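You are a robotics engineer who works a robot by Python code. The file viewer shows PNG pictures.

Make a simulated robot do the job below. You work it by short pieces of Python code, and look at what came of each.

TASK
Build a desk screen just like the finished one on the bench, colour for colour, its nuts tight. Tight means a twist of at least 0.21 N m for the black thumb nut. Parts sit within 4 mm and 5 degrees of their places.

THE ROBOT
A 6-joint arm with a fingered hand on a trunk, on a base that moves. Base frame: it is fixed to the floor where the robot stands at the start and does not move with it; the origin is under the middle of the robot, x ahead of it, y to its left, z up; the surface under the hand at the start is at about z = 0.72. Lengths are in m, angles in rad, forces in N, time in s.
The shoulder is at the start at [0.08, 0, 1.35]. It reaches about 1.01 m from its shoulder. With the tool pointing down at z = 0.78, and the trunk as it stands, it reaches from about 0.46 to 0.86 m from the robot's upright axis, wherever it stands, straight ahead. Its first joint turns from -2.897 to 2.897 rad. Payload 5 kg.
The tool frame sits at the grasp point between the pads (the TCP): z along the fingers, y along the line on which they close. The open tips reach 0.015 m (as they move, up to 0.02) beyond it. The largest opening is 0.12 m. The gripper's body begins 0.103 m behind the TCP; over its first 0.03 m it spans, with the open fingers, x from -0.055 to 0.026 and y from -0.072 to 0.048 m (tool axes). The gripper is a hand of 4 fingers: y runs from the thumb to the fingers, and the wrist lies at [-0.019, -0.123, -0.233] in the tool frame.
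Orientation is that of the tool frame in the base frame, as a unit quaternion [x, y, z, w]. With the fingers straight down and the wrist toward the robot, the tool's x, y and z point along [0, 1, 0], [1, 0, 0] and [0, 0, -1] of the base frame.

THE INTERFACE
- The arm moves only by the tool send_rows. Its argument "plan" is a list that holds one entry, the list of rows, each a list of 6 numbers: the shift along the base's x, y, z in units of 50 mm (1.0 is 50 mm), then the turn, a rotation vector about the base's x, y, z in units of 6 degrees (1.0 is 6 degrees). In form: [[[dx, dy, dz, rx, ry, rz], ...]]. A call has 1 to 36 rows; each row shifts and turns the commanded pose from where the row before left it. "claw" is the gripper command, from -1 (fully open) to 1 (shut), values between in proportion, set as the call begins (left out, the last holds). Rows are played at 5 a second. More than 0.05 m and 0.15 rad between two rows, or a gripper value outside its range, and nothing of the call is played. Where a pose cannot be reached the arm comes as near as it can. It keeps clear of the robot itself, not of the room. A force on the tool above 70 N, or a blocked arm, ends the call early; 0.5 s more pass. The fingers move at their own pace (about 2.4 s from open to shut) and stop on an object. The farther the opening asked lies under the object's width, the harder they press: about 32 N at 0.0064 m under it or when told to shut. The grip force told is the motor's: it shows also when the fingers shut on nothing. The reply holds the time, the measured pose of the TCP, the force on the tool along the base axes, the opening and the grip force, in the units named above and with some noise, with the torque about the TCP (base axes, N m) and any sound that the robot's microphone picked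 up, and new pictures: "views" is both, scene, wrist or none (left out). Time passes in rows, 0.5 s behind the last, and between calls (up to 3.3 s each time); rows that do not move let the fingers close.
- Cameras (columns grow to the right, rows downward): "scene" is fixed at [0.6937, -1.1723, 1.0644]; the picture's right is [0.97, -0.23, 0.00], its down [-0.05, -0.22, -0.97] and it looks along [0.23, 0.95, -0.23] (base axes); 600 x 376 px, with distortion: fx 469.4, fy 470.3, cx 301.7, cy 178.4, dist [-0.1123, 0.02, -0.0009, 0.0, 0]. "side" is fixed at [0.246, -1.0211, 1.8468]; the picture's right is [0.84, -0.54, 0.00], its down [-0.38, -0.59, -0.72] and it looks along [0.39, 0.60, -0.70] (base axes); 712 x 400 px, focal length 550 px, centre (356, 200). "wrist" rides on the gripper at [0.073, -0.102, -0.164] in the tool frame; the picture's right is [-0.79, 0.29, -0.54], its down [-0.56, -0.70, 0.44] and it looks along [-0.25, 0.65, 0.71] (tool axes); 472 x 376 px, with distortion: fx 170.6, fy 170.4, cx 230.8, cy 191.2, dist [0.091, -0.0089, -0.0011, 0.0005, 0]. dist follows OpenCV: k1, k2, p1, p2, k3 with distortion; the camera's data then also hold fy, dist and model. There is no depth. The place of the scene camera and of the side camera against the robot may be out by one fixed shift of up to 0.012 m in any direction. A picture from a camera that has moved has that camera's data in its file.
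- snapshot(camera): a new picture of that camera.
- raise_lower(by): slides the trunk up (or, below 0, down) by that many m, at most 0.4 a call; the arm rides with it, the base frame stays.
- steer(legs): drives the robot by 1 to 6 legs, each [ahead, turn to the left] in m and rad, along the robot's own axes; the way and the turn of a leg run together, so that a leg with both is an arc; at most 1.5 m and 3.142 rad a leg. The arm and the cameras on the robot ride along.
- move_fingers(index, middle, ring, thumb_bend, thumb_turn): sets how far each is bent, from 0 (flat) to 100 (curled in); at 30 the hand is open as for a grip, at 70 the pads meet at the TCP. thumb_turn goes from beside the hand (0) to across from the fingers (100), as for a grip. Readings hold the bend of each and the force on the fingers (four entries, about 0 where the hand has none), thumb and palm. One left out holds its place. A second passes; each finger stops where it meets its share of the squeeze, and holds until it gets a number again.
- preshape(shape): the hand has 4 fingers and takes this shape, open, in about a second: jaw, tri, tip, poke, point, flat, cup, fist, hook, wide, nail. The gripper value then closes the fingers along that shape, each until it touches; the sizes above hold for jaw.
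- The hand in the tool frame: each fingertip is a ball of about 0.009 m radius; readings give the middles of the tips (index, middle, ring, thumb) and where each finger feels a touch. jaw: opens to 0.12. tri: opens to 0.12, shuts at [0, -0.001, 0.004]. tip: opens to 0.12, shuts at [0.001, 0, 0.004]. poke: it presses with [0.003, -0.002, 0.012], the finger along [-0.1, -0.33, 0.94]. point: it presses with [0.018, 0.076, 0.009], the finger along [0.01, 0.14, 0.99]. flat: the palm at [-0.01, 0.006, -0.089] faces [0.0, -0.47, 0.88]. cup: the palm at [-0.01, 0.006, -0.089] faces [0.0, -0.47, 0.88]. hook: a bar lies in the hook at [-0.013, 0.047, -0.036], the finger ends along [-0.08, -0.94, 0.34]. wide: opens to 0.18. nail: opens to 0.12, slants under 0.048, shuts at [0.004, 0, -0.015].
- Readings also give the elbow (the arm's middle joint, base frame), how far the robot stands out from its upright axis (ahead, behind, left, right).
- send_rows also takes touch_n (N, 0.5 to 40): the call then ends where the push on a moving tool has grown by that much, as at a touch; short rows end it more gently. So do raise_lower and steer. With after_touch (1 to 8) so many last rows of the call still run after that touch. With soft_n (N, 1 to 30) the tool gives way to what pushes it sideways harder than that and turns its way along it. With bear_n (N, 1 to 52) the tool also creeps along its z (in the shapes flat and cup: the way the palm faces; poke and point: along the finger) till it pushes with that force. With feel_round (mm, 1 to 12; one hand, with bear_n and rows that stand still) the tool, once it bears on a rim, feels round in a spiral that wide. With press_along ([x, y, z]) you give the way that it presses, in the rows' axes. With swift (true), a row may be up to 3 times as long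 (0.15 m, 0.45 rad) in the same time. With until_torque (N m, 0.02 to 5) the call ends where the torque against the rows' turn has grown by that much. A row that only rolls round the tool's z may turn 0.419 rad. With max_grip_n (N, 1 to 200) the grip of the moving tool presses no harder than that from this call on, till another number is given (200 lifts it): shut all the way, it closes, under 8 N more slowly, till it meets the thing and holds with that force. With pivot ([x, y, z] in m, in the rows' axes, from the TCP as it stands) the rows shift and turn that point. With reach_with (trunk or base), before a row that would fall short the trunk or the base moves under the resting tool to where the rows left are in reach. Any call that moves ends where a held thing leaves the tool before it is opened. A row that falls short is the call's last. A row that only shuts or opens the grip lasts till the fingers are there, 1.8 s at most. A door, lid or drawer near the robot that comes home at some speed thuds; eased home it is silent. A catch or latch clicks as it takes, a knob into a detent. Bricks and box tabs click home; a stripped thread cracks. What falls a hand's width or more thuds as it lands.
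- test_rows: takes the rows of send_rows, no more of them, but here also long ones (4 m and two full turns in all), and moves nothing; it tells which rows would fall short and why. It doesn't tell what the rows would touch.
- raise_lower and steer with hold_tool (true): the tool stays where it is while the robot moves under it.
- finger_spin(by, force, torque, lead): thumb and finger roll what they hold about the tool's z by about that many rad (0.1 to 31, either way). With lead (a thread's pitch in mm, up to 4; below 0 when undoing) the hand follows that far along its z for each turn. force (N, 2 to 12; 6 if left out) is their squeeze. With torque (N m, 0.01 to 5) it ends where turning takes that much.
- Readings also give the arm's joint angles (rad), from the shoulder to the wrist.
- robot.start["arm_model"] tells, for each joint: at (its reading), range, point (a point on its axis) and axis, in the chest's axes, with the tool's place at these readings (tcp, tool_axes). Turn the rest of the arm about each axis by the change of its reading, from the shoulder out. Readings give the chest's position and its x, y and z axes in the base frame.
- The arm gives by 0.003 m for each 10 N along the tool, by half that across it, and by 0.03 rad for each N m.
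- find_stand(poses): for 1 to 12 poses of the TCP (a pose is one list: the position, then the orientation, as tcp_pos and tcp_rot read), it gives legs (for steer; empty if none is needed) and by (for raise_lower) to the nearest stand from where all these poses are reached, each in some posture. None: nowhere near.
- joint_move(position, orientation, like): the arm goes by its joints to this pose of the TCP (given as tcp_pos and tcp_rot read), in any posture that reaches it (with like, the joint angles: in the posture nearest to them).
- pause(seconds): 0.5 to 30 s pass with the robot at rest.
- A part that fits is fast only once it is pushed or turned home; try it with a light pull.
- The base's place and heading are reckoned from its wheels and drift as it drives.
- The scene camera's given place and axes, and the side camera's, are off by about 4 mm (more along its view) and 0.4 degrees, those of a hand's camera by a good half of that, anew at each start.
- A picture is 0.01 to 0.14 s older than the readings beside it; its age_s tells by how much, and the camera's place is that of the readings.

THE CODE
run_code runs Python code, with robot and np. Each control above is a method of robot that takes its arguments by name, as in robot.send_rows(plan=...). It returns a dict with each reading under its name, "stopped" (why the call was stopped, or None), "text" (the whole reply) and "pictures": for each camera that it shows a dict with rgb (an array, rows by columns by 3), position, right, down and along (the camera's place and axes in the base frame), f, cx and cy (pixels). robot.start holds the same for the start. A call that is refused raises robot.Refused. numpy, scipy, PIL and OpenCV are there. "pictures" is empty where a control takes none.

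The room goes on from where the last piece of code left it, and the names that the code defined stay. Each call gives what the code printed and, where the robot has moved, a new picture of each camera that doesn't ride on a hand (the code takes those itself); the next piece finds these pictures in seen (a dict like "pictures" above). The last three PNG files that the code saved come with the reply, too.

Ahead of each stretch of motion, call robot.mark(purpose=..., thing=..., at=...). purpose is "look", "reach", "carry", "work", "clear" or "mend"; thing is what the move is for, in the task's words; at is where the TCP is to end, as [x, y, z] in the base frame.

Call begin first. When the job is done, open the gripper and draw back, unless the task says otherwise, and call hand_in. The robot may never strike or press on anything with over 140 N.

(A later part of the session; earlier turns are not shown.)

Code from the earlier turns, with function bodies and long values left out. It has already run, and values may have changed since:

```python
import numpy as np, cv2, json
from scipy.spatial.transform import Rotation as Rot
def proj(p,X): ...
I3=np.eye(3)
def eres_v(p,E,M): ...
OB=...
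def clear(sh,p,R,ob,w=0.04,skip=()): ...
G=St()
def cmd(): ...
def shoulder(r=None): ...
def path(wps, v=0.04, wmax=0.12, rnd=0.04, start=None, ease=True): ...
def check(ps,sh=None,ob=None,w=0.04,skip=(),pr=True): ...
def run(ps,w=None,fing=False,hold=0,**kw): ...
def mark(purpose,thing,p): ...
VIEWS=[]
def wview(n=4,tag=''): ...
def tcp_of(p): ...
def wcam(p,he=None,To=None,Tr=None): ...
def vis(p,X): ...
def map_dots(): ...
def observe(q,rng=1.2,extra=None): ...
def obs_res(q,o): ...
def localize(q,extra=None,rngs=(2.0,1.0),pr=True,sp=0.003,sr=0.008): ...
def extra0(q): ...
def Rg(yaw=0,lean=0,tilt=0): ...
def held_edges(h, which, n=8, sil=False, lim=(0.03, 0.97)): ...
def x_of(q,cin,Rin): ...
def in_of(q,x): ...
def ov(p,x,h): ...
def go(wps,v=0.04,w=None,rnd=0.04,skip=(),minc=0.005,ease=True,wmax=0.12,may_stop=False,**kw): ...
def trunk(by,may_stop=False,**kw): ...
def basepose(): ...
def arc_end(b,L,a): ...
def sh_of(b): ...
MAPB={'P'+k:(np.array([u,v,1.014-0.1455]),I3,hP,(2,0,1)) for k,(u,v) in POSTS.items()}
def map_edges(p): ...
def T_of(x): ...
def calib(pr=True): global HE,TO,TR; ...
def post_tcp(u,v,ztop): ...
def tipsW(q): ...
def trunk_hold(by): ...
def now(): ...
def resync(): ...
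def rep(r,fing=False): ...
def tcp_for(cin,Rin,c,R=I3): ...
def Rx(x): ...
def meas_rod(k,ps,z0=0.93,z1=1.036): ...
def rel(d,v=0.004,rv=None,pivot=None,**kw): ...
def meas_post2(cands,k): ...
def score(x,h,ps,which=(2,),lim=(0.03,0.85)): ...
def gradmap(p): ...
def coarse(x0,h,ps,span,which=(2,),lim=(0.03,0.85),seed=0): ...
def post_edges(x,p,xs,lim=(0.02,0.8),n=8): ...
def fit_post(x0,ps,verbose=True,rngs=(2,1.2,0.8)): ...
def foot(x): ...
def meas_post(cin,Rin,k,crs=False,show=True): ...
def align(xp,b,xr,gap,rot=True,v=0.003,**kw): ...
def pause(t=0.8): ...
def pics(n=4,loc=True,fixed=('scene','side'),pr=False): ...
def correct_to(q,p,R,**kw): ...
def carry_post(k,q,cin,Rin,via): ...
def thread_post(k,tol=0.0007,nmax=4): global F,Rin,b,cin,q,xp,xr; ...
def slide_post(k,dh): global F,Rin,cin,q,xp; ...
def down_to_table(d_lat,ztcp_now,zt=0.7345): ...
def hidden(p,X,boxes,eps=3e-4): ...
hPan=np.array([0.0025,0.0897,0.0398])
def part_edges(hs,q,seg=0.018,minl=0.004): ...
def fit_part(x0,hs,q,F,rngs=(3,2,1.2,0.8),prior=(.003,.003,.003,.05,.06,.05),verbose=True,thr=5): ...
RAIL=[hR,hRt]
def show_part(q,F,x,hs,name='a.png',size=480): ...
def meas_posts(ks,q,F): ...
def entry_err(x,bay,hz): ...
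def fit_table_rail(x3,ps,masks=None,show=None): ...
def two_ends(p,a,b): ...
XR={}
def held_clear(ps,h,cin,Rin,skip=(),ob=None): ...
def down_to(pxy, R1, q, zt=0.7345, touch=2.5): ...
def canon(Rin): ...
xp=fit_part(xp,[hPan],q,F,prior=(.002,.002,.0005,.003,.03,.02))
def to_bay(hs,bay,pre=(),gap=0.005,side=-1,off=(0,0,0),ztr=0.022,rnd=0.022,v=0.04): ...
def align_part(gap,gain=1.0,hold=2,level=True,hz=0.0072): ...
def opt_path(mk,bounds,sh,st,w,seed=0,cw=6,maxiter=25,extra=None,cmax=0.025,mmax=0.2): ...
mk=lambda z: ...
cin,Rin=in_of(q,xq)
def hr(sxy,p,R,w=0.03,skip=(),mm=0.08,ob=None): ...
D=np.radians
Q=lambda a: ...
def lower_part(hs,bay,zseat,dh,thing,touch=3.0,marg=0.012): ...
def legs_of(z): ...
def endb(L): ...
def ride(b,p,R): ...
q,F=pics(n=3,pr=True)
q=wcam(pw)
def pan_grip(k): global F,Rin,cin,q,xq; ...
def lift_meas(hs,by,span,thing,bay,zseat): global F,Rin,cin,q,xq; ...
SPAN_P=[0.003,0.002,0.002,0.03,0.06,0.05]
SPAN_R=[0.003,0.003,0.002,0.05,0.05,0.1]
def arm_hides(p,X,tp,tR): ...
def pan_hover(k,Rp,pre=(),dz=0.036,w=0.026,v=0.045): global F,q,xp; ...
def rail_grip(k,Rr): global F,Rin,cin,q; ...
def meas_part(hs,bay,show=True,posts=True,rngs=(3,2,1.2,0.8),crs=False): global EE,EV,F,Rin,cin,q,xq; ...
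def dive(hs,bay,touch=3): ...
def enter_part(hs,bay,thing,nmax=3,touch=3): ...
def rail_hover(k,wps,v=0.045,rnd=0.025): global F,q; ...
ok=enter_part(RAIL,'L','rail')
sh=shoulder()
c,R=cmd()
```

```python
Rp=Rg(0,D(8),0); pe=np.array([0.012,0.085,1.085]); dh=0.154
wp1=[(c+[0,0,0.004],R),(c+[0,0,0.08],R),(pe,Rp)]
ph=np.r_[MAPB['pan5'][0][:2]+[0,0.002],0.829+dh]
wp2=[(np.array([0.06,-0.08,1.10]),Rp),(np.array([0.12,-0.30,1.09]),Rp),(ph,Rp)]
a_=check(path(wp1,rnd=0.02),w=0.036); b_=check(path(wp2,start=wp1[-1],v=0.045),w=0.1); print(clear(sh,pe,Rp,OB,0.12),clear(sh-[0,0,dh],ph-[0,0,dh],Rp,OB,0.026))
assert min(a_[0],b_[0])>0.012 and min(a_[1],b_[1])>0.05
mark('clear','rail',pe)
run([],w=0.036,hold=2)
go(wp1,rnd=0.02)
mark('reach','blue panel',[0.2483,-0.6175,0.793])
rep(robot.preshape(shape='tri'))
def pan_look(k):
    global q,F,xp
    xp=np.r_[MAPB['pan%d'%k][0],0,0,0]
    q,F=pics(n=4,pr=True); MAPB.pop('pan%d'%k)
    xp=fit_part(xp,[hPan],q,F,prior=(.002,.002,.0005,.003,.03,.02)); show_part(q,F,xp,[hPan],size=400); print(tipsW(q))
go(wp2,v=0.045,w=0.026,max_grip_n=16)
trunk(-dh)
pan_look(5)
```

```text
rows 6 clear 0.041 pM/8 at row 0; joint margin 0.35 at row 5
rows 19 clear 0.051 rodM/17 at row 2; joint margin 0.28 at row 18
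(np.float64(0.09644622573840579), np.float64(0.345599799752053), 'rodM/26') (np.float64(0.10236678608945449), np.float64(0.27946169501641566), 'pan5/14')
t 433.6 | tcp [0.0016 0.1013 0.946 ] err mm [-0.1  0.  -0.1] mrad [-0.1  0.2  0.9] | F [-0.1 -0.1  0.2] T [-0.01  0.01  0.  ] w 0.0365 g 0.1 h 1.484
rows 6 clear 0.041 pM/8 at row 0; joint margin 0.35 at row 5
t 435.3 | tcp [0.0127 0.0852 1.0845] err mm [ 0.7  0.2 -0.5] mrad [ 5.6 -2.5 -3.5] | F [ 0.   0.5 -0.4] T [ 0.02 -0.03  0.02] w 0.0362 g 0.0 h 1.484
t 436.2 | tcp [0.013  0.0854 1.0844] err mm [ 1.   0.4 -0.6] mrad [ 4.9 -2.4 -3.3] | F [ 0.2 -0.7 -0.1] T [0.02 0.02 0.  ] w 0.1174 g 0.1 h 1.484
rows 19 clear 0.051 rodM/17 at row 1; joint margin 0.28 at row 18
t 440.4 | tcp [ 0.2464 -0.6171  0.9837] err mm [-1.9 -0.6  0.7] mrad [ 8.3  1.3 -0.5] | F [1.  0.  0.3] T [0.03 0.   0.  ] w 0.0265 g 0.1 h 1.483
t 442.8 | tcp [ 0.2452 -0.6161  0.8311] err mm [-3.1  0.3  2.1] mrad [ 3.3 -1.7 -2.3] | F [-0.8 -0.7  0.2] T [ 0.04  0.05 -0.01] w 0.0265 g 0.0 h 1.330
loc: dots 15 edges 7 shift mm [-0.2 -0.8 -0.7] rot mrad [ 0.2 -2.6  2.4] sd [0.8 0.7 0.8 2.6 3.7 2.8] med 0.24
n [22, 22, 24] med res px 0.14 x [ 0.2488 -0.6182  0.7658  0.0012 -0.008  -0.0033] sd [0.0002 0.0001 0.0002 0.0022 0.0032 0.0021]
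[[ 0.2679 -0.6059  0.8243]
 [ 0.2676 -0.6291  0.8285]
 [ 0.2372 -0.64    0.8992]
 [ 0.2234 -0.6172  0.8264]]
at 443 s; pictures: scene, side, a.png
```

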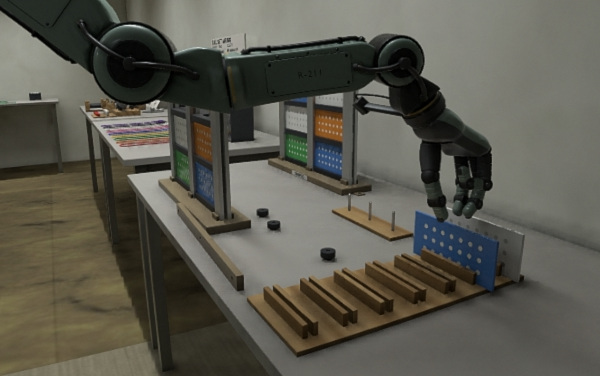

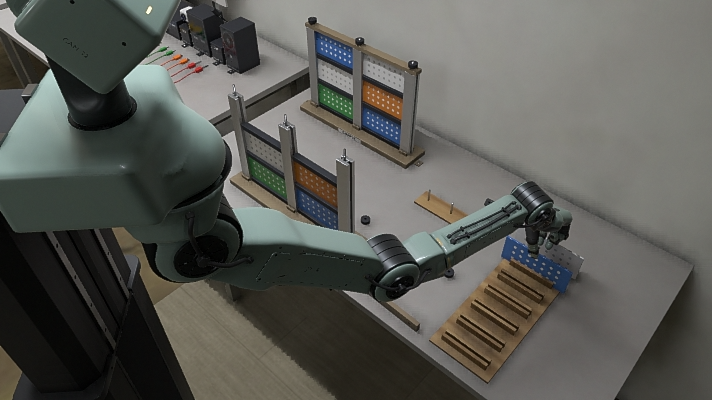

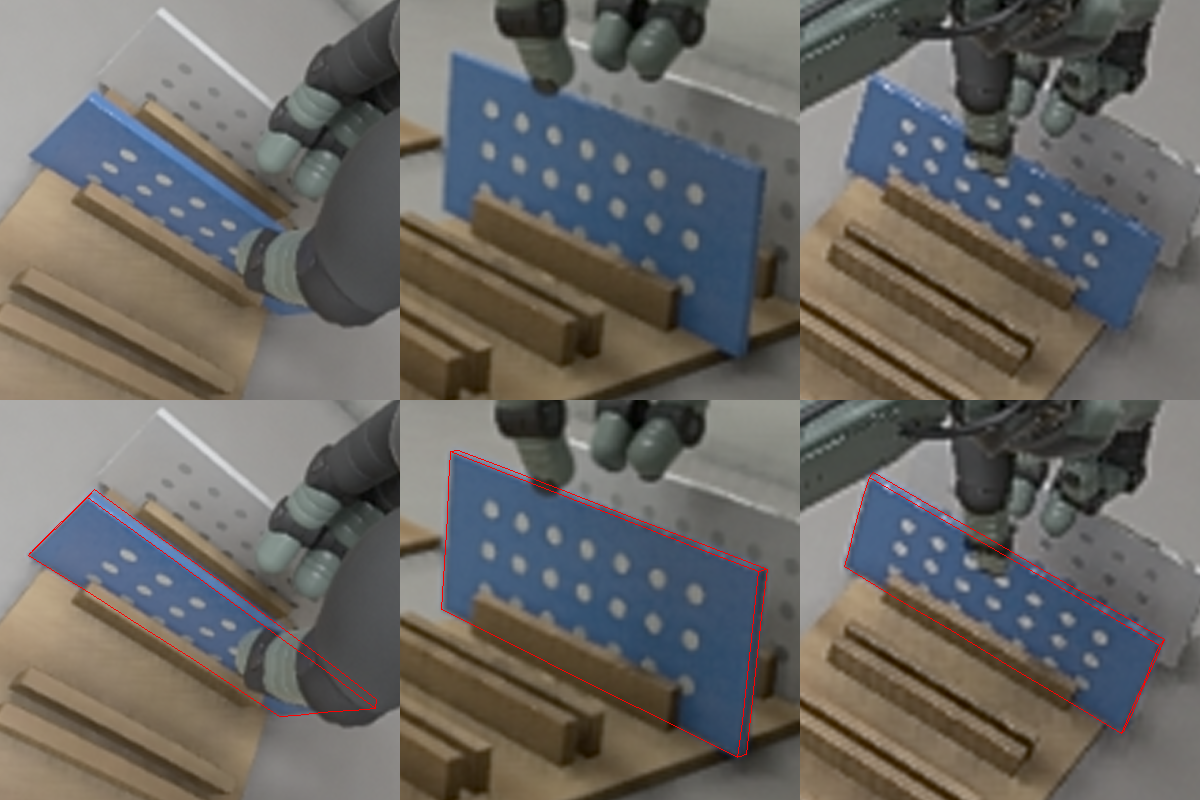

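```python
pan_grip(5)
assert min(G.r['finger forces'][:2])>3
lift_meas([hPan],0.22,SPAN_P,'blue panel','L',0.9457)
assert np.abs(cin-[0.001,-0.0015,0.027]).max()<0.006
to_bay([hPan],'L',pre=[((0.11,-0.33,None),None)],side=-1,off=(0,-0.001,0),v=0.045)
```

```text
[ 0.0032 -0.0005 -0.0377]
rows 5 clear 0.068 pan6/14 at row 4; joint margin 0.21 at row 4
t 444.3 | tcp [ 0.2487 -0.6164  0.7936] err mm [-2.7  0.6  2.3] mrad [ 4.1 -2.  -1.7] | F [-0.2 -0.2  0.4] T [-0.01 -0.03  0.02] w 0.0265 g 0.1 h 1.330
t 446.8 | tcp [ 0.2489 -0.6162  0.7931] err mm [-2.6  0.8  1.8] mrad [ 4.8 -2.7 -2.3] | F [0.3 0.1 0.1] T [ 0.05 -0.02 -0.02] w 0.0 g 16.4 h 1.330
   ff [9.1, 6.4, 0.1, 0.1, 15.1, 0.0] tips [[0.0107, 0.0075, 0.0054], [-0.0121, 0.008, 0.0037], [-0.0329, -0.0071, -0.0762], [-0.0007, -0.0115, 0.0027]]
   >> touch: [[0.0109, 0.0012, 0.0054], [-0.0121, 0.0026, 0.0041], -, [-0.0003, -0.0029, 0.0023]]
loc: dots 5 edges 3 shift mm [-0.8 -0.5 -0.6] rot mrad [ 0.   0.5 -0.1] sd [0.9 0.7 0.8 2.7 2.9 2.8] med 0.27
n [19, 24, 20] med res px 0.13 x [ 0.2478 -0.618   0.7659  0.0004 -0.0256 -0.0012] sd [0.0002 0.0001 0.0003 0.0029 0.0024 0.0021]
[ 0.0022 -0.0003  0.0265]
t 450.0 | tcp [ 0.2482 -0.6186  1.0121] err mm [-3.3 -1.6  0.8] mrad [ 2.8 -0.4 -2.7] | F [-0.7 -0.2 -0.7] T [-0.01 -0.01  0.01] w 0.0 g 15.6 h 1.550
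loc: dots 14 edges 4 shift mm [0.4 1.7 0. ] rot mrad [ 0.7 -0.7 -0. ] sd [1.1 1.3 1.2 3.  2.5 2.5] med 0.23
n [19, 36, 33] med res px 0.11 x [ 0.2471 -0.6181  0.9853 -0.0061  0.021   0.0056] sd [0.0001 0.0001 0.0001 0.0019 0.0022 0.0017]
[ 0.0024 -0.0015  0.0268] [[0.0107, 0.0075, 0.0054], [-0.0121, 0.008, 0.0037], [-0.0335, -0.0048, -0.0776], [-0.0007, -0.0115, 0.0027]] [8.8, 7.0, 0.0, 0.0, 15.7, 0.1]
held (0.0136, 'rodM', 18) [[0.01, 0.059, 1.148], [0.002, 0.093, 1.139], [0.001, 0.099, 1.113], [0.001, 0.1, 1.1]]
rows 21 clear 0.080 rodM/26 at row 20; joint margin 0.27 at row 0
t 454.8 | tcp [-0.0007  0.0994  1.1037] err mm [-1.6 -0.7  3.4] mrad [ 1.4  1.7 -4.7] | F [-0.5 -0.2 -0.8] T [0.03 0.   0.01] w 0.0 g 15.9 h 1.550
   ff [8.5, 6.4, 0.0, 0.0, 14.8, 0.0] tips [[0.0113, 0.0069, 0.0055], [-0.0121, 0.008, 0.0037], [-0.0335, -0.0048, -0.0776], [-0.0007, -0.0115, 0.0027]]
   >> touch: [[0.0108, 0.0016, 0.0045], [-0.0114, 0.0021, 0.0036], -, [-0.0001, -0.0035, 0.0034]]
n [19, 29, 29] med res px 0.15 x [-0.0015  0.0993  1.0768  0.0116  0.0154 -0.0015] sd [0.0002 0.0001 0.0002 0.0032 0.0026 0.002 ]
ends (du,gap) mm [[-1.6, 9.4], [-2.9, 7.4]] dv -0.2 rot mrad [12. 15. -1.] in hand [ 0.0027 -0.0013  0.0277] posts {'L': [-0.4, 0.2, -3.1], 'M': [0.9, -0.1, 17.9]}
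at 455 s; pictures: scene, side, a.png
```

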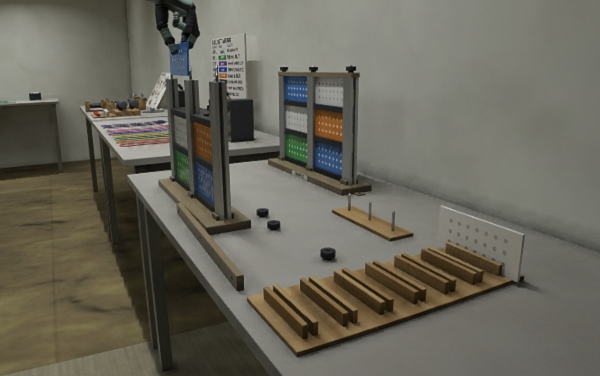

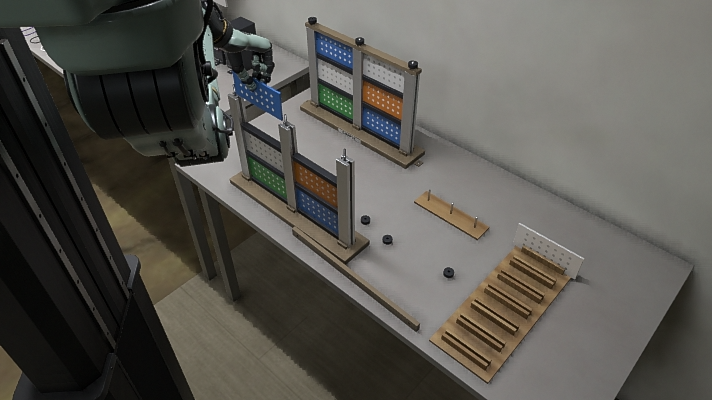

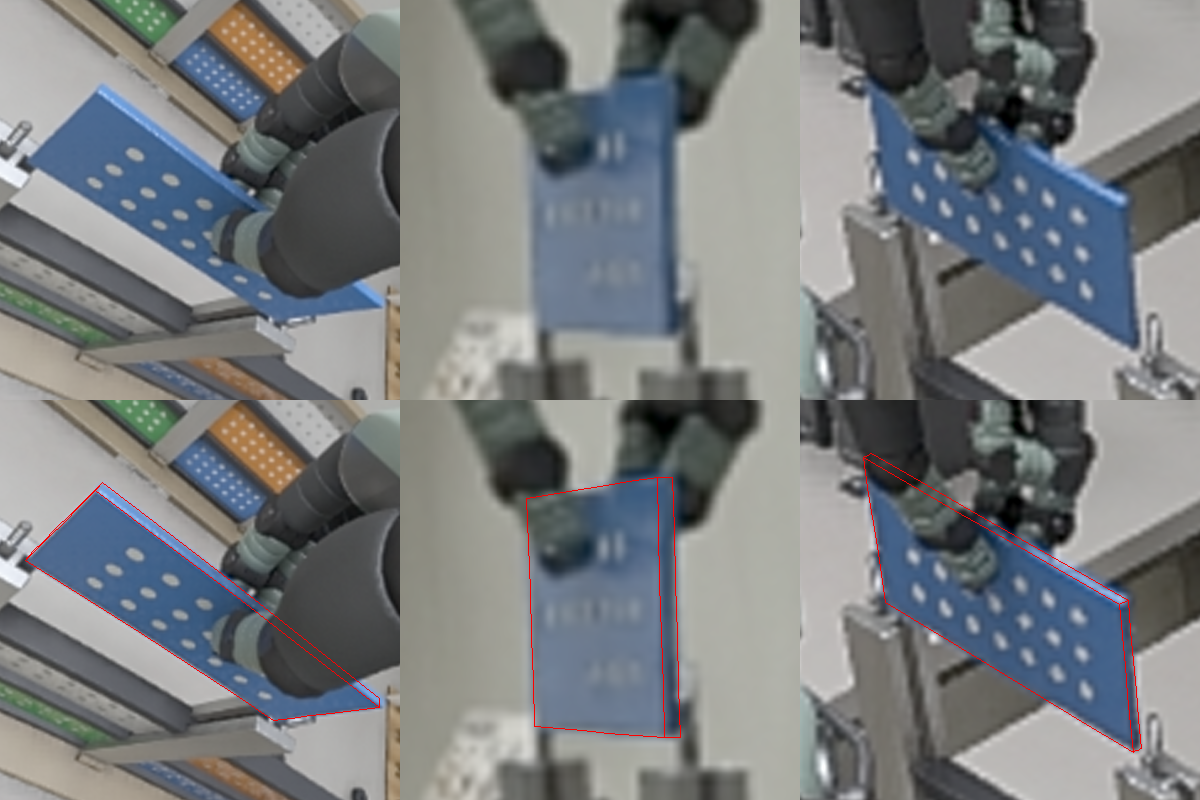

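```python
ok=enter_part([hPan],'L','blue panel'); print(ok)
if ok: lower_part([hPan],'L',0.9457,0.054,'blue panel')
```

```text
rows 3 clear 0.078 rodM/26 at row 2; joint margin 0.39 at row 2
t 455.9 | tcp [0.0002 0.1014 1.0971] err mm [-1.7  0.3  2.7] mrad [ 2.8 -0.2 -1.3] | F [-0.  -0.3 -0.8] T [ 0.01 -0.03 -0.01] w 0.0 g 16.5 h 1.550
n [19, 28, 29] med res px 0.14 x [-0.0015  0.1002  1.0699  0.0014  0.0002  0.0067] sd [0.0001 0.0001 0.0002 0.0028 0.0028 0.0018]
ends (du,gap) mm [[-1.6, 1.6], [-1.5, 1.3]] dv 0.3 rot mrad [1. 0. 7.] in hand [ 0.0026 -0.0016  0.0272] posts {'L': [-0.4, 0.2, -3.1], 'M': [0.9, -0.1, 17.9]}
t 457.5 | tcp [0.0003 0.1015 1.0886] err mm [-2.9  0.6 -0.2] mrad [ 5.4  0.4 -1.3] | F [ 0.6 -0.5 -0.4] T [ 0.01 -0.   -0.03] w 0.0 g 15.8 h 1.550
n [18, 26, 29] med res px 0.14 x [-0.0009  0.1001  1.0633  0.0007 -0.0033  0.0043] sd [0.0002 0.0002 0.0002 0.0032 0.0024 0.002 ]
ends (du,gap) mm [[-0.7, -5.1], [-1.0, -5.2]] dv 0.1 rot mrad [ 1. -3.  4.] in hand [ 0.0024 -0.0016  0.027 ] posts {'L': [-0.4, 0.2, -3.1], 'M': [0.9, -0.1, 17.9]}
True
clear 0.038260570822840054 margin 0.3660600037691033 arm part 0.011785126131010962
rows 3 clear 0.068 rodM/26 at row 2; joint margin 0.38 at row 2
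t 458.3 | tcp [0.0019 0.1009 1.0791] err mm [-1.9  0.1  2. ] mrad [ 5.   1.2 -0.6] | F [ 1.   1.  -0.4] T [-0.    0.02 -0.03] w 0.0 g 16.2 h 1.549
t 459.6 | tcp [0.0018 0.1008 1.0257] err mm [-2.  -0.1  2.6] mrad [ 6.7  0.6 -0.8] | F [ 0.7  0.5 -0.7] T [-0.01 -0.03 -0.02] w 0.0 g 16.4 h 1.497
n [11, 15, 18] med res px 0.13 x [ 0.0007  0.0992  0.9987 -0.0266 -0.0019 -0.0113] sd [0.0003 0.0013 0.0002 0.0047 0.0031 0.0047]
ends (du,gap) mm [[2.2, -72.0], [-0.9, -67.4]] dv -1.9 rot mrad [-27.  -2. -11.] in hand [ 0.0014 -0.0018  0.0273] posts {'L': [-0.4, 0.2, -3.1], 'M': [0.9, -0.1, 17.9]}
t 461.7 | tcp [0.0009 0.1025 1.012 ] err mm [0. 0. 0.] mrad [0. 0. 0.] | F [-0.  -1.6  0.1] T [0.02 0.02 0.01] w 0.0 g 15.7 h 1.497
   ff [8.1, 6.4, 0.0, 0.1, 14.6, 0.1] tips [[0.0113, 0.0069, 0.0055], [-0.0121, 0.008, 0.0037], [-0.0335, -0.0048, -0.0776], [-0.0007, -0.0115, 0.0027]]
   >> touch: [[0.0112, 0.0006, 0.0053], [-0.0111, 0.0015, 0.0046], -, [0.0001, -0.0036, 0.0042]]
   >> stopped in row 8: the force on the tool changed by as much as was asked; the commanded pose now lies on the row's line, as far along as the tool got
n [8, 8, 15] med res px 0.1 x [0.0013 0.1003 0.9851 0.0094 0.0029 0.0111] sd [0.0003 0.003  0.0004 0.0143 0.0044 0.0121]
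ends (du,gap) mm [[0.6, -82.5], [1.5, -84.2]] dv 0.6 rot mrad [ 9.  3. 11.] in hand [ 0.0015 -0.001   0.0283] posts {'L': [-0.4, 0.2, -3.1], 'M': [0.9, -0.1, 17.9]}
bottom 0.9452518174387539 seat 0.9457
at 462 s; pictures: scene, side, a.png
```

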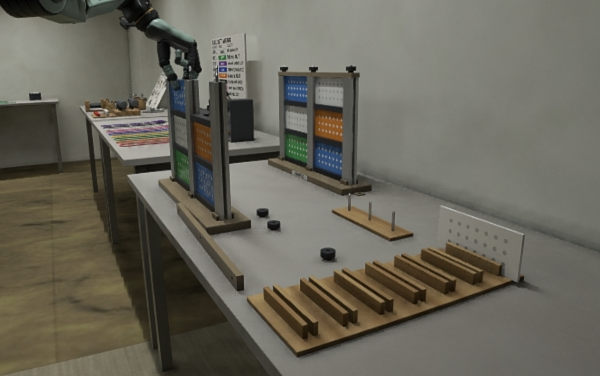

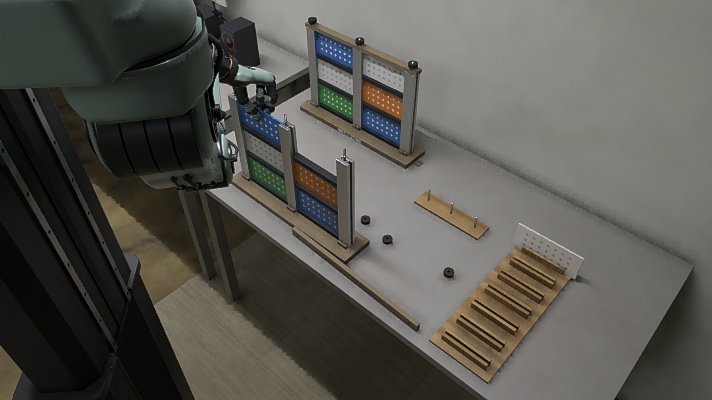

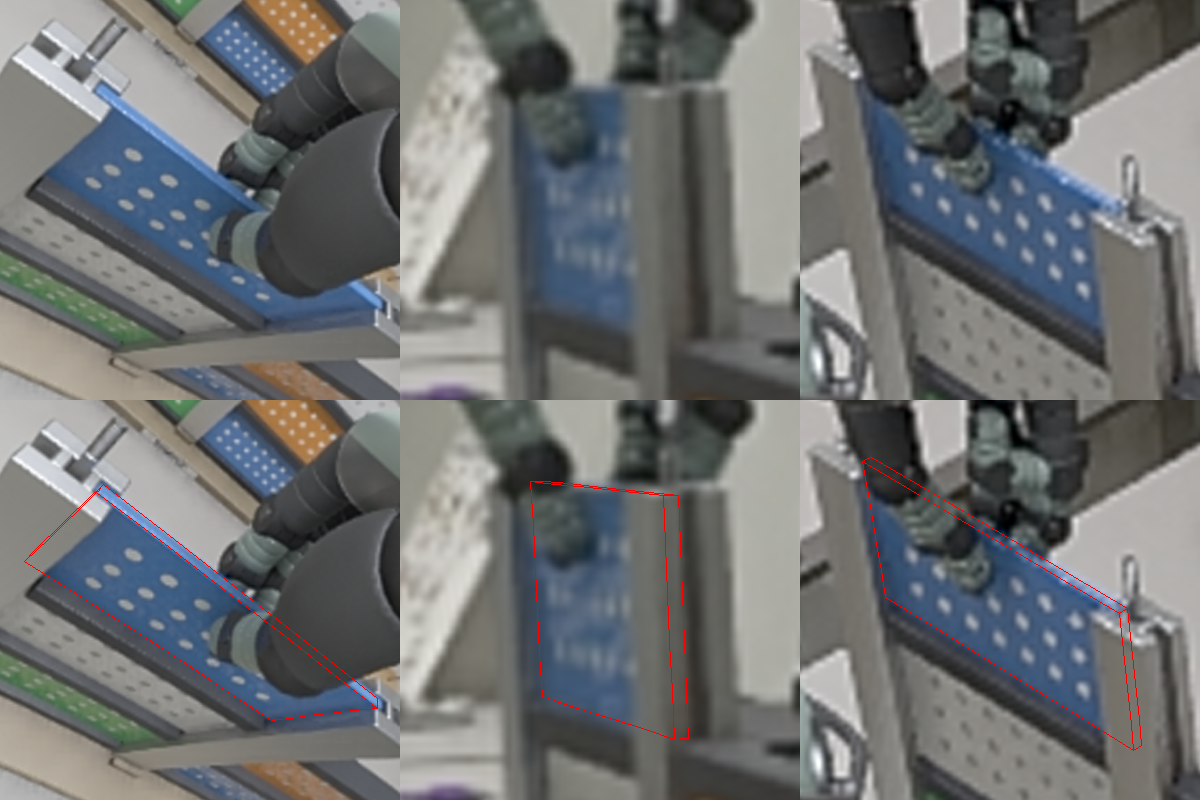

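```python
MAPB['pL2']=(np.array([0,0.1,0.9853]),I3,hPan,()); OB['panL']=((0,0.1,0.881),(0.003,0.09,0.144))
sh=shoulder(); c,R=cmd(); Rp=Rg(0,D(13),0); dh=sh[2]-1.215
ph=np.r_[MAPB['pan6'][0][:2]+[0.002,0.002],0.829+dh]
wp=[(c+[0,0,0.004],R),(c+[0,0,0.065],R),(np.array([0.05,0.0,1.11]),R),(ph,Rp)]
b_=check(path(wp,v=0.045,rnd=0.025),w=0.026); print(clear(sh-[0,0,dh],ph-[0,0,dh+0.036],Rp,OB,0.026,skip=('pan6',)))
assert b_[0]>0.012 and b_[1]>0.05
mark('clear','blue panel',c+[0,0,0.065])
run([],w=0.026,hold=2)
mark('reach','white panel',[0.3083,-0.6175,0.793])
go(wp,v=0.045,rnd=0.025)
trunk(-dh)
pan_look(6)
```

```text
rows 21 clear 0.049 pM/26 at row 0; joint margin 0.22 at row 20
(np.float64(0.14948885369682666), np.float64(0.18695167109099928), 'table/14')
t 463.3 | tcp [0.0009 0.1027 1.0118] err mm [-0.1  0.2 -0.2] mrad [-0.7 -0.3  0.1] | F [ 0.2 -0.3  0.2] T [-0.01  0.01 -0.05] w 0.0252 g 0.0 h 1.497
rows 21 clear 0.049 pM/26 at row 0; joint margin 0.22 at row 20
t 468.0 | tcp [ 0.3101 -0.6176  1.1092] err mm [-0.2 -1.1 -1.4] mrad [-0.4 -2.4  3.8] | F [-0.8  0.3 -0.5] T [-0.01 -0.01  0.01] w 0.0254 g 0.1 h 1.497
t 471.8 | tcp [ 0.3107 -0.6194  0.8286] err mm [ 0.4 -2.9 -0.4] mrad [-3.4 -4.3  3.4] | F [0.3 0.1 0.6] T [ 0.01 -0.01 -0.02] w 0.0254 g 0.0 h 1.215
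loc: dots 8 edges 5 shift mm [-0.1  1.6 -1.2] rot mrad [ 0.6  0.4 -0.5] sd [0.8 0.8 1.  3.  2.7 2.6] med 0.21
n [24, 25, 25] med res px 0.12 x [ 0.308  -0.6182  0.7663 -0.0015  0.0103  0.0027] sd [0.0001 0.0002 0.0002 0.003  0.0023 0.0025]
[[ 0.3323 -0.6077  0.8191]
 [ 0.3326 -0.6293  0.8259]
 [ 0.3024 -0.6352  0.8976]
 [ 0.2875 -0.6186  0.8234]]
at 472 s; pictures: scene, side, a.png
```

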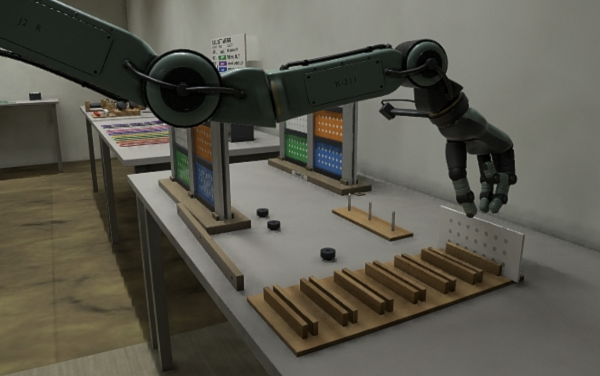

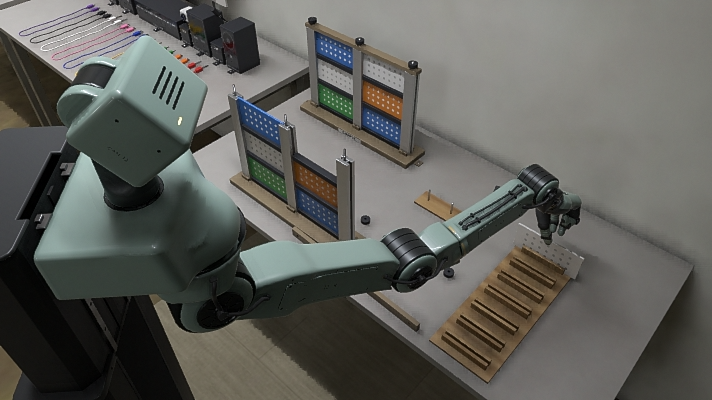

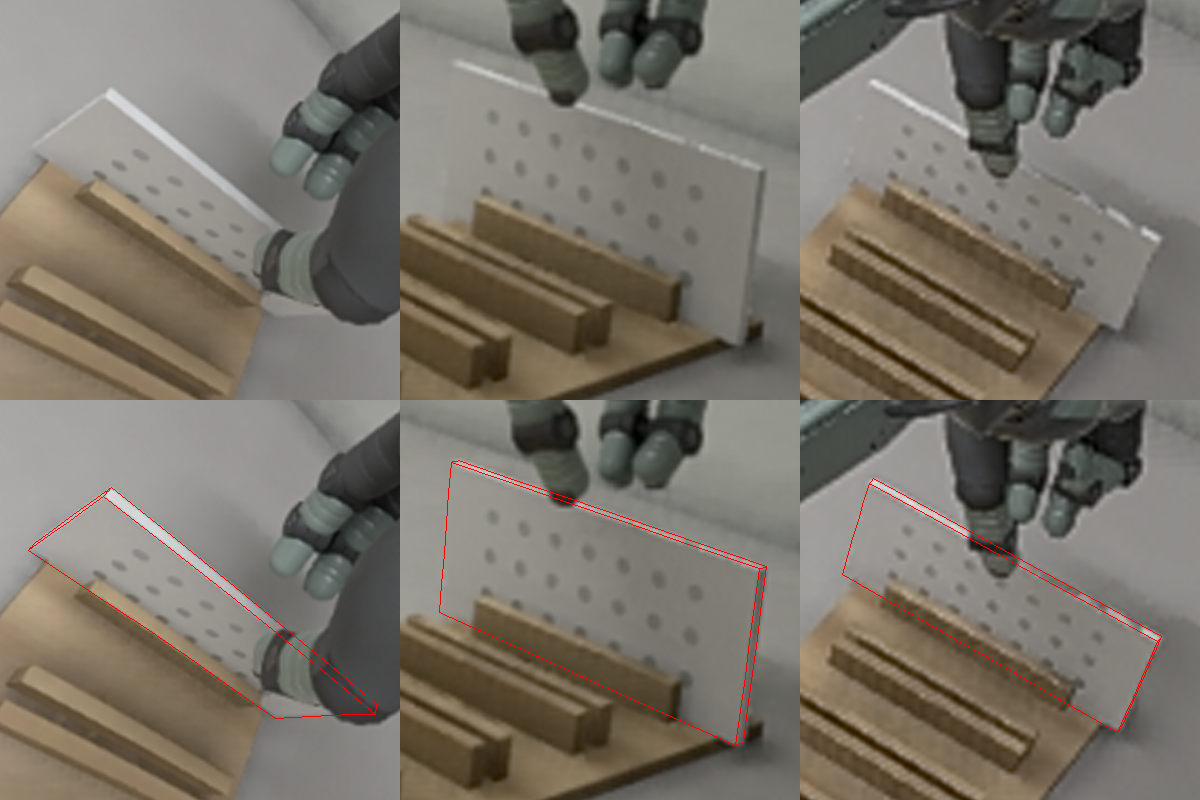

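```python
pan_grip(6)
assert min(G.r['finger forces'][:2])>3
lift_meas([hPan],0.33,SPAN_P,'white panel','R',0.9457)
assert np.abs(cin-[0.003,-0.0015,0.026]).max()<0.006
to_bay([hPan],'R',pre=[((0.1,-0.3,None),None)],side=-1,off=(0.0015,-0.001,-0.001),v=0.045)
```

```text
[-0.002   0.0008 -0.0342]
rows 5 clear 0.151 table/14 at row 4; joint margin 0.20 at row 4
t 473.1 | tcp [ 0.3065 -0.6174  0.791 ] err mm [-1.8 -1.8 -3.8] mrad [ 1.  -2.7  2.3] | F [-0.2 -0.4 -0. ] T [ 0.01  0.02 -0.02] w 0.0254 g 0.1 h 1.215
t 475.2 | tcp [ 0.3065 -0.618   0.7935] err mm [-1.8 -2.4 -1.3] mrad [-7.2 -4.1 -4.2] | F [ 0.4 -0.1  0.4] T [ 0.08 -0.11 -0.1 ] w 0.0002 g 16.0 h 1.215
   ff [13.0, 4.8, 0.0, 0.1, 16.0, 0.0] tips [[0.013, 0.0067, 0.0062], [-0.0119, 0.009, 0.0038], [-0.0327, -0.0061, -0.0742], [-0.0001, -0.0109, 0.0036]]
   >> touch: [[0.0131, 0.0016, 0.0059], [-0.0127, 0.0006, 0.0037], -, [0.0002, -0.0039, 0.0033]]
Traceback (most recent call last):
  File "code53", line 4, in pics
    q,o=localize(q,pr=pr,sp=0.0015,sr=0.003); VIEWS.append((dict(pw,rgb=None),o,STAND))
        ~~~~~~~~^^^^^^^^^^^^^^^^^^^^^^^^^^^^
  File "code22", line 53, in localize
    so=least_squares(lambda x:np.r_[obs_res(adj(q0_,x),o),x[:3]/sp,x[3:]/sr],x,loss='cauchy',x_scale=0.001); x=so.x; q=adj(q0_,x)
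  File "code22", line 53, in <lambda>
    so=least_squares(lambda x:np.r_[obs_res(adj(q0_,x),o),x[:3]/sp,x[3:]/sr],x,loss='cauchy',x_scale=0.001); x=so.x; q=adj(q0_,x)
                                    ~~~~~~~^^^^^^^^^^^^^^
  File "code22", line 48, in obs_res
    return np.concatenate(r)
           ~~~~~~~~~~~~~~^^^
ValueError: need at least one array to concatenate
at 475 s; pictures: scene, side
```

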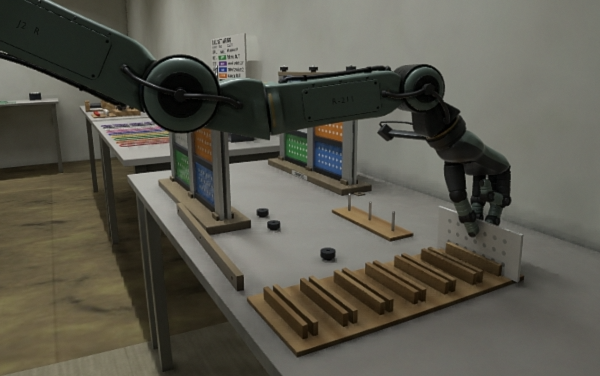

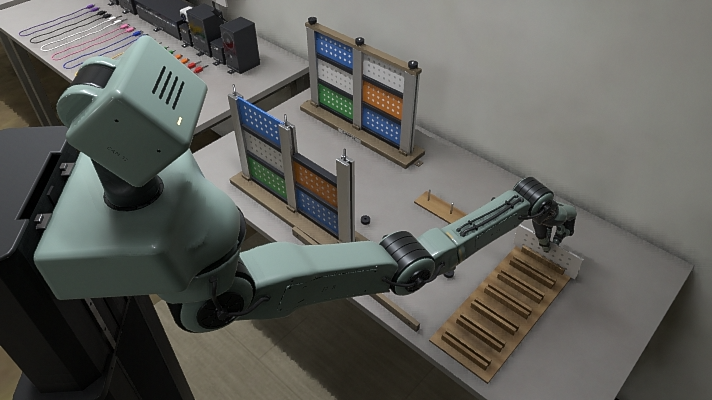

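```python
def obs_res(q,o):
    r=[np.zeros(1)]
    if len(o['D']): r.append((proj(q,o['D'][:,:3])-o['D'][:,3:]).ravel()/0.25)
    if len(o['E']): r.append(eres_v(q,o['E'],o['M'])/0.2)
    return np.concatenate(r)
q,F=pics(n=4,loc=False); xq=fit_part(xp,[hPan],q,F); cin,Rin=in_of(q,xq); print(cin)
lift_meas([hPan],0.33,[0.004,0.002,0.003,0.04,0.08,0.1],'white panel','R',0.9457)
```

```text
n [15, 14, 16] med res px 0.12 x [ 0.309  -0.6185  0.7666  0.0029  0.0083  0.0049] sd [0.0002 0.0001 0.0002 0.0028 0.0029 0.0027]
[0.0057 0.0024 0.0263]
t 479.9 | tcp [ 0.3071 -0.6195  1.1211] err mm [-1.2 -3.8 -3.7] mrad [-7.2 -1.7 -0.8] | F [ 0.4 -0.7 -0.7] T [-0.01 -0.02  0.01] w 0.0002 g 15.9 h 1.544
loc: dots 0 edges 0 shift mm [0. 0. 0.] rot mrad [0. 0. 0.] sd [1.5 1.5 1.5 3.  3.  3. ] med 0.0
n [18, 32, 32] med res px 0.15 x [ 0.3048 -0.6189  1.0948  0.0209  0.0658  0.1095] sd [0.0002 0.0001 0.0001 0.002  0.0034 0.0031]
[ 0.0067 -0.0023  0.0254] [[0.0108, 0.0053, 0.0043], [-0.0111, 0.0087, 0.0039], [-0.0327, -0.0056, -0.0781], [0.0004, -0.0109, 0.003]] [10.1, 6.9, 0.0, 0.1, 16.9, 0.0]
at 480 s; pictures: scene, side, a.png
```

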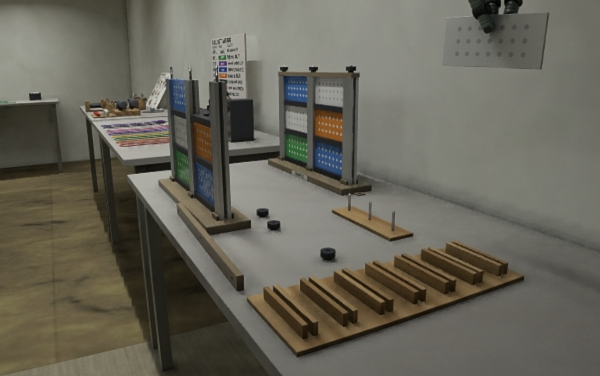

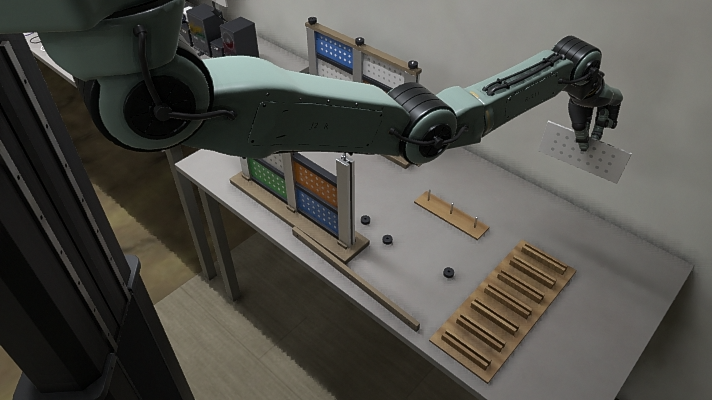

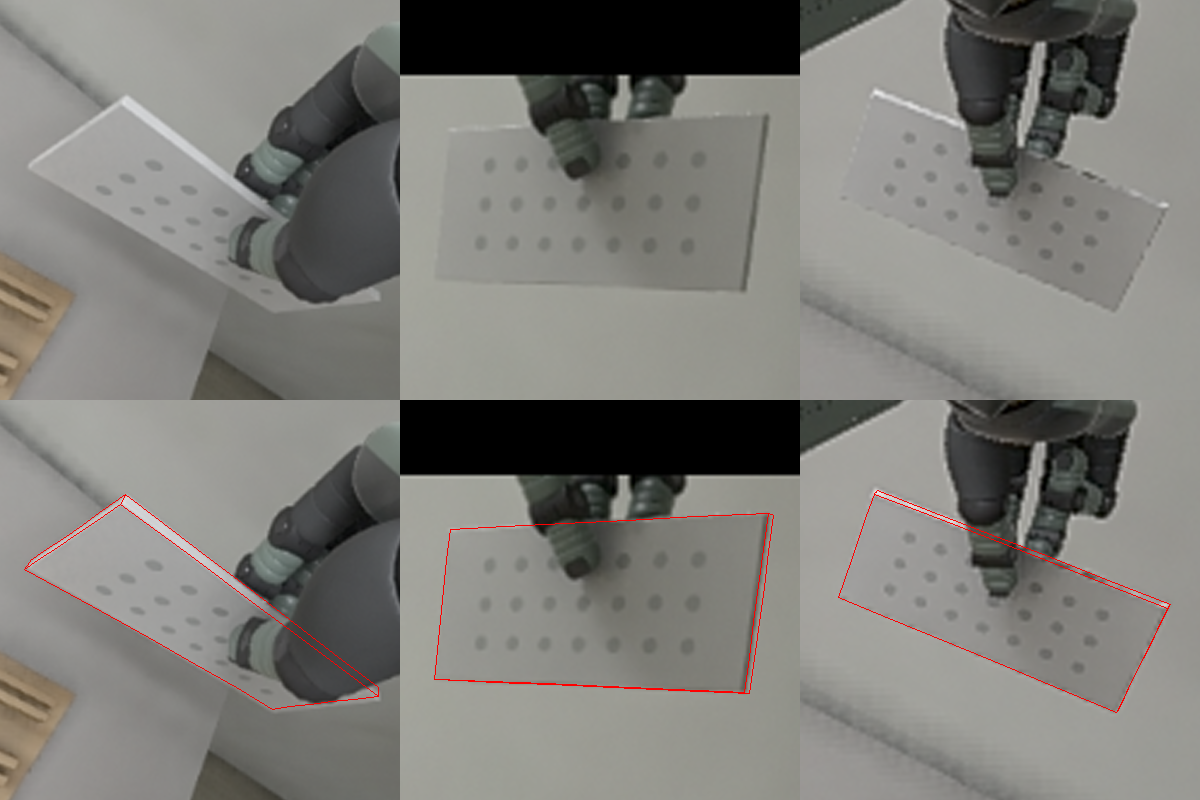

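```python
VIEWS.pop()
to_bay([hPan],'R',pre=[((0.1,-0.3,None),None)],side=-1,off=(0.0015,-0.001,0),v=0.045)
```

```text
held (0.0145, 'rodR', 13) [[0.021, -0.142, 1.148], [0.004, -0.109, 1.14], [0.002, -0.102, 1.113], [0.002, -0.101, 1.1]]
rows 16 clear 0.083 rodR/26 at row 15; joint margin 0.21 at row 13
t 483.7 | tcp [-0.0004 -0.1043  1.0959] err mm [-2.4 -3.  -3.9] mrad [-4.7 -2.3 -5.2] | F [-0.1 -0.6 -1.2] T [ 0.03 -0.01  0.02] w 0.0002 g 16.1 h 1.544
   ff [9.6, 6.2, 0.0, 0.0, 15.9, 0.1] tips [[0.0105, 0.0053, 0.0057], [-0.0111, 0.0087, 0.0039], [-0.0327, -0.0056, -0.0781], [0.0004, -0.0109, 0.003]]
   >> touch: [[0.01, 0.0, 0.0051], [-0.0109, 0.0024, 0.0045], -, [0.0016, -0.0037, 0.0041]]
n [19, 30, 28] med res px 0.13 x [-0.002  -0.1048  1.0695 -0.0503  0.0196 -0.0417] sd [0.0001 0.0001 0.0001 0.0022 0.0027 0.0018]
n [19, 30, 28] med res px 0.13 x [-0.002  -0.1048  1.0695 -0.0503  0.0196 -0.0418] sd [0.0001 0.0001 0.0001 0.0022 0.0027 0.0018]
ends (du,gap) mm [[-0.2, -3.2], [-6.6, 5.5]] dv -6.1 rot mrad [-50.  20. -42.] in hand [ 0.0056 -0.0026  0.0262] posts {'M': [0.4, -0.5, 37.8], 'R': [0.4, -0.9, 6.8]}
at 484 s; pictures: scene, side, a.png
```

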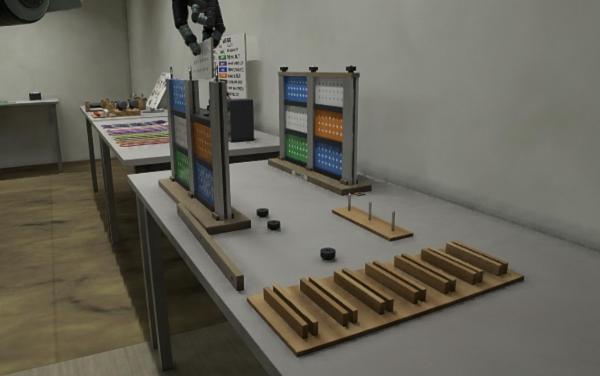

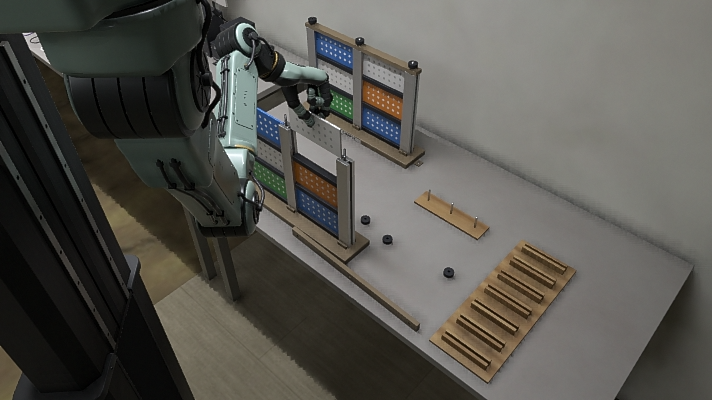

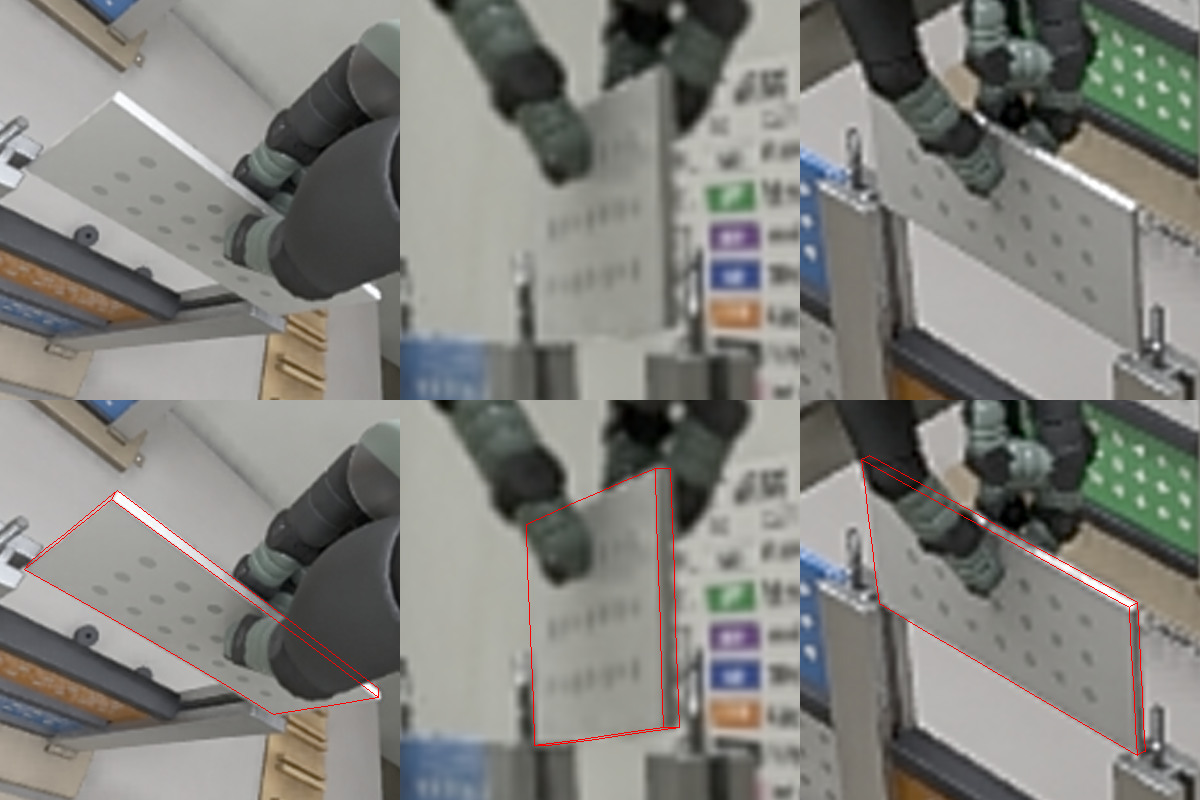

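```python
pv=xq[:3]+Rx(xq)@[0,0.0897,-0.0398]-q['tp']+G.now[0]
rel([0.0002,0.0052,0.0005],v=0.002,rv=np.array([0.02,-0.018,0.036]),pivot=pv,wmax=0.012,hold=2,fing=True)
meas_part([hPan],'R')
```

```text
rows 4 clear 0.083 rodR/26 at row 0; joint margin 0.30 at row 0
t 485.0 | tcp [ 0.0014 -0.1013  1.0946] err mm [-2.7 -3.8 -3.9] mrad [-7.4 -0.5 -2.3] | F [ 0.  -0.1 -0.6] T [-0.02  0.01 -0.02] w 0.0002 g 15.3 h 1.544
   ff [9.1, 6.5, 0.0, 0.0, 15.7, 0.1] tips [[0.0116, 0.0058, 0.0065], [-0.0111, 0.0087, 0.0039], [-0.0327, -0.0056, -0.0781], [0.0004, -0.0109, 0.003]]
   >> touch: [[0.0102, -0.001, 0.0056], [-0.0121, 0.0021, 0.0027], -, [0.001, -0.0044, 0.0045]]
n [17, 35, 28] med res px 0.14 x [ 0.0002 -0.1011  1.0689 -0.0337  0.0028 -0.0051] sd [0.0001 0.0001 0.0001 0.0018 0.0025 0.0017]
ends (du,gap) mm [[-0.4, -2.4], [-0.8, 3.4]] dv -1.9 rot mrad [-34.   3.  -5.] in hand [ 0.0056 -0.0026  0.0265] posts {'M': [0.4, -0.3, 40.2], 'R': [0.5, -0.8, 3.5]}
at 485 s; pictures: scene, side, a.png
```

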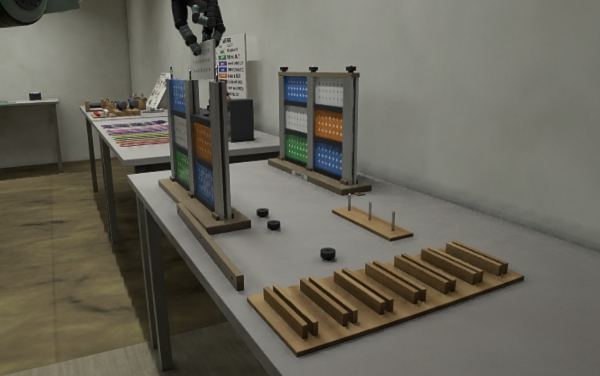

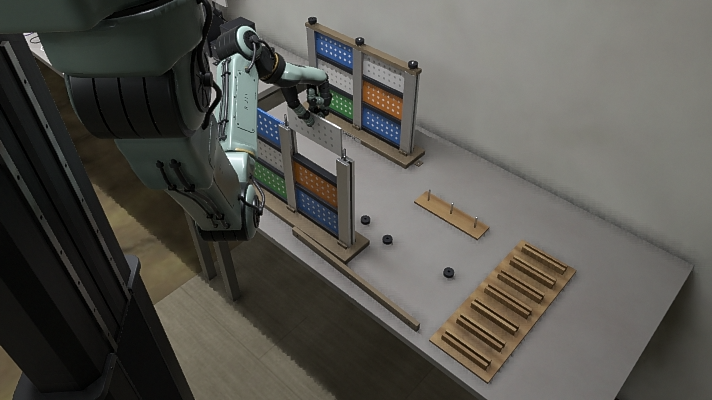

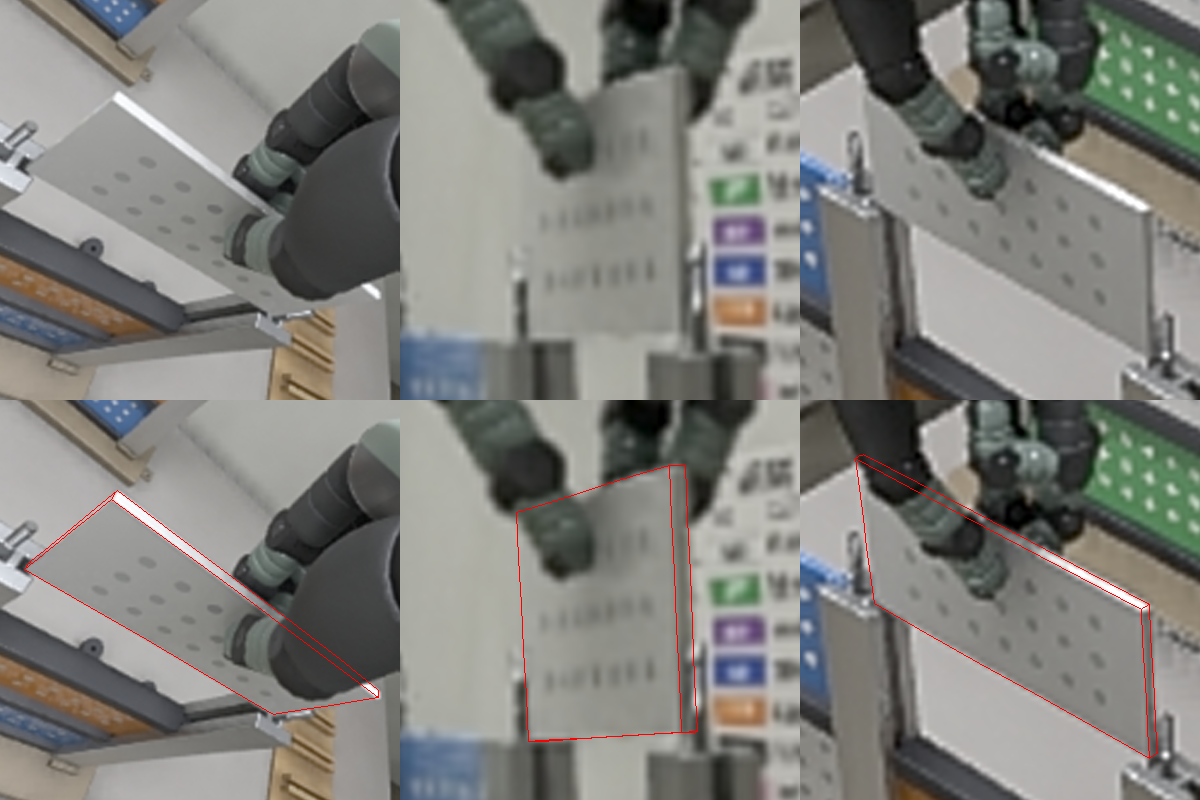

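```python
c,R=cmd(); pv=xq[:3]+Rx(xq)@[0,0.0897,-0.0398]-q['tp']; e=np.array([0.0005,0.0018,0])
def st(a,z):
    Q=Rot.from_rotvec([a,0,0]).as_matrix(); return (c+e+pv-Q@pv+[0,0,-z],Q@R)
r=run([st(0,0),st(0.004,0),st(0.013,0),st(0.023,0),st(0.032,0.0005),st(0.032,0.0025)],hold=1,touch_n=3)
meas_part([hPan],'R',posts=False)
if EE[:,1].max()<-0.0015 and abs(xq[3])<0.02: lower_part([hPan],'R',0.9457,0.052,'white panel')
```

```text
t 486.6 | tcp [ 0.0029 -0.0997  1.0902] err mm [-1.6 -1.8 -3. ] mrad [-7.9 -4.8 -3.1] | F [-0.1 -0.6 -1.1] T [ 0.01 -0.04  0.02] w 0.0002 g 16.1 h 1.545
n [17, 21, 29] med res px 0.13 x [ 0.0015 -0.0989  1.0634  0.0127  0.0035  0.0055] sd [0.0001 0.0001 0.0002 0.0029 0.0025 0.0022]
n [18, 20, 29] med res px 0.11 x [ 0.0013 -0.0985  1.0637  0.0217  0.001   0.0118] sd [0.0001 0.0002 0.0002 0.0034 0.0026 0.0022]
ends (du,gap) mm [[-0.8, -2.8], [1.8, -6.6]] dv 3.0 rot mrad [22.  1. 12.] in hand [ 0.0066 -0.0035  0.0255] posts {'M': [0.4, -0.3, 40.2], 'R': [0.5, -0.8, 3.5]}
at 487 s; pictures: scene, side, a.png
```

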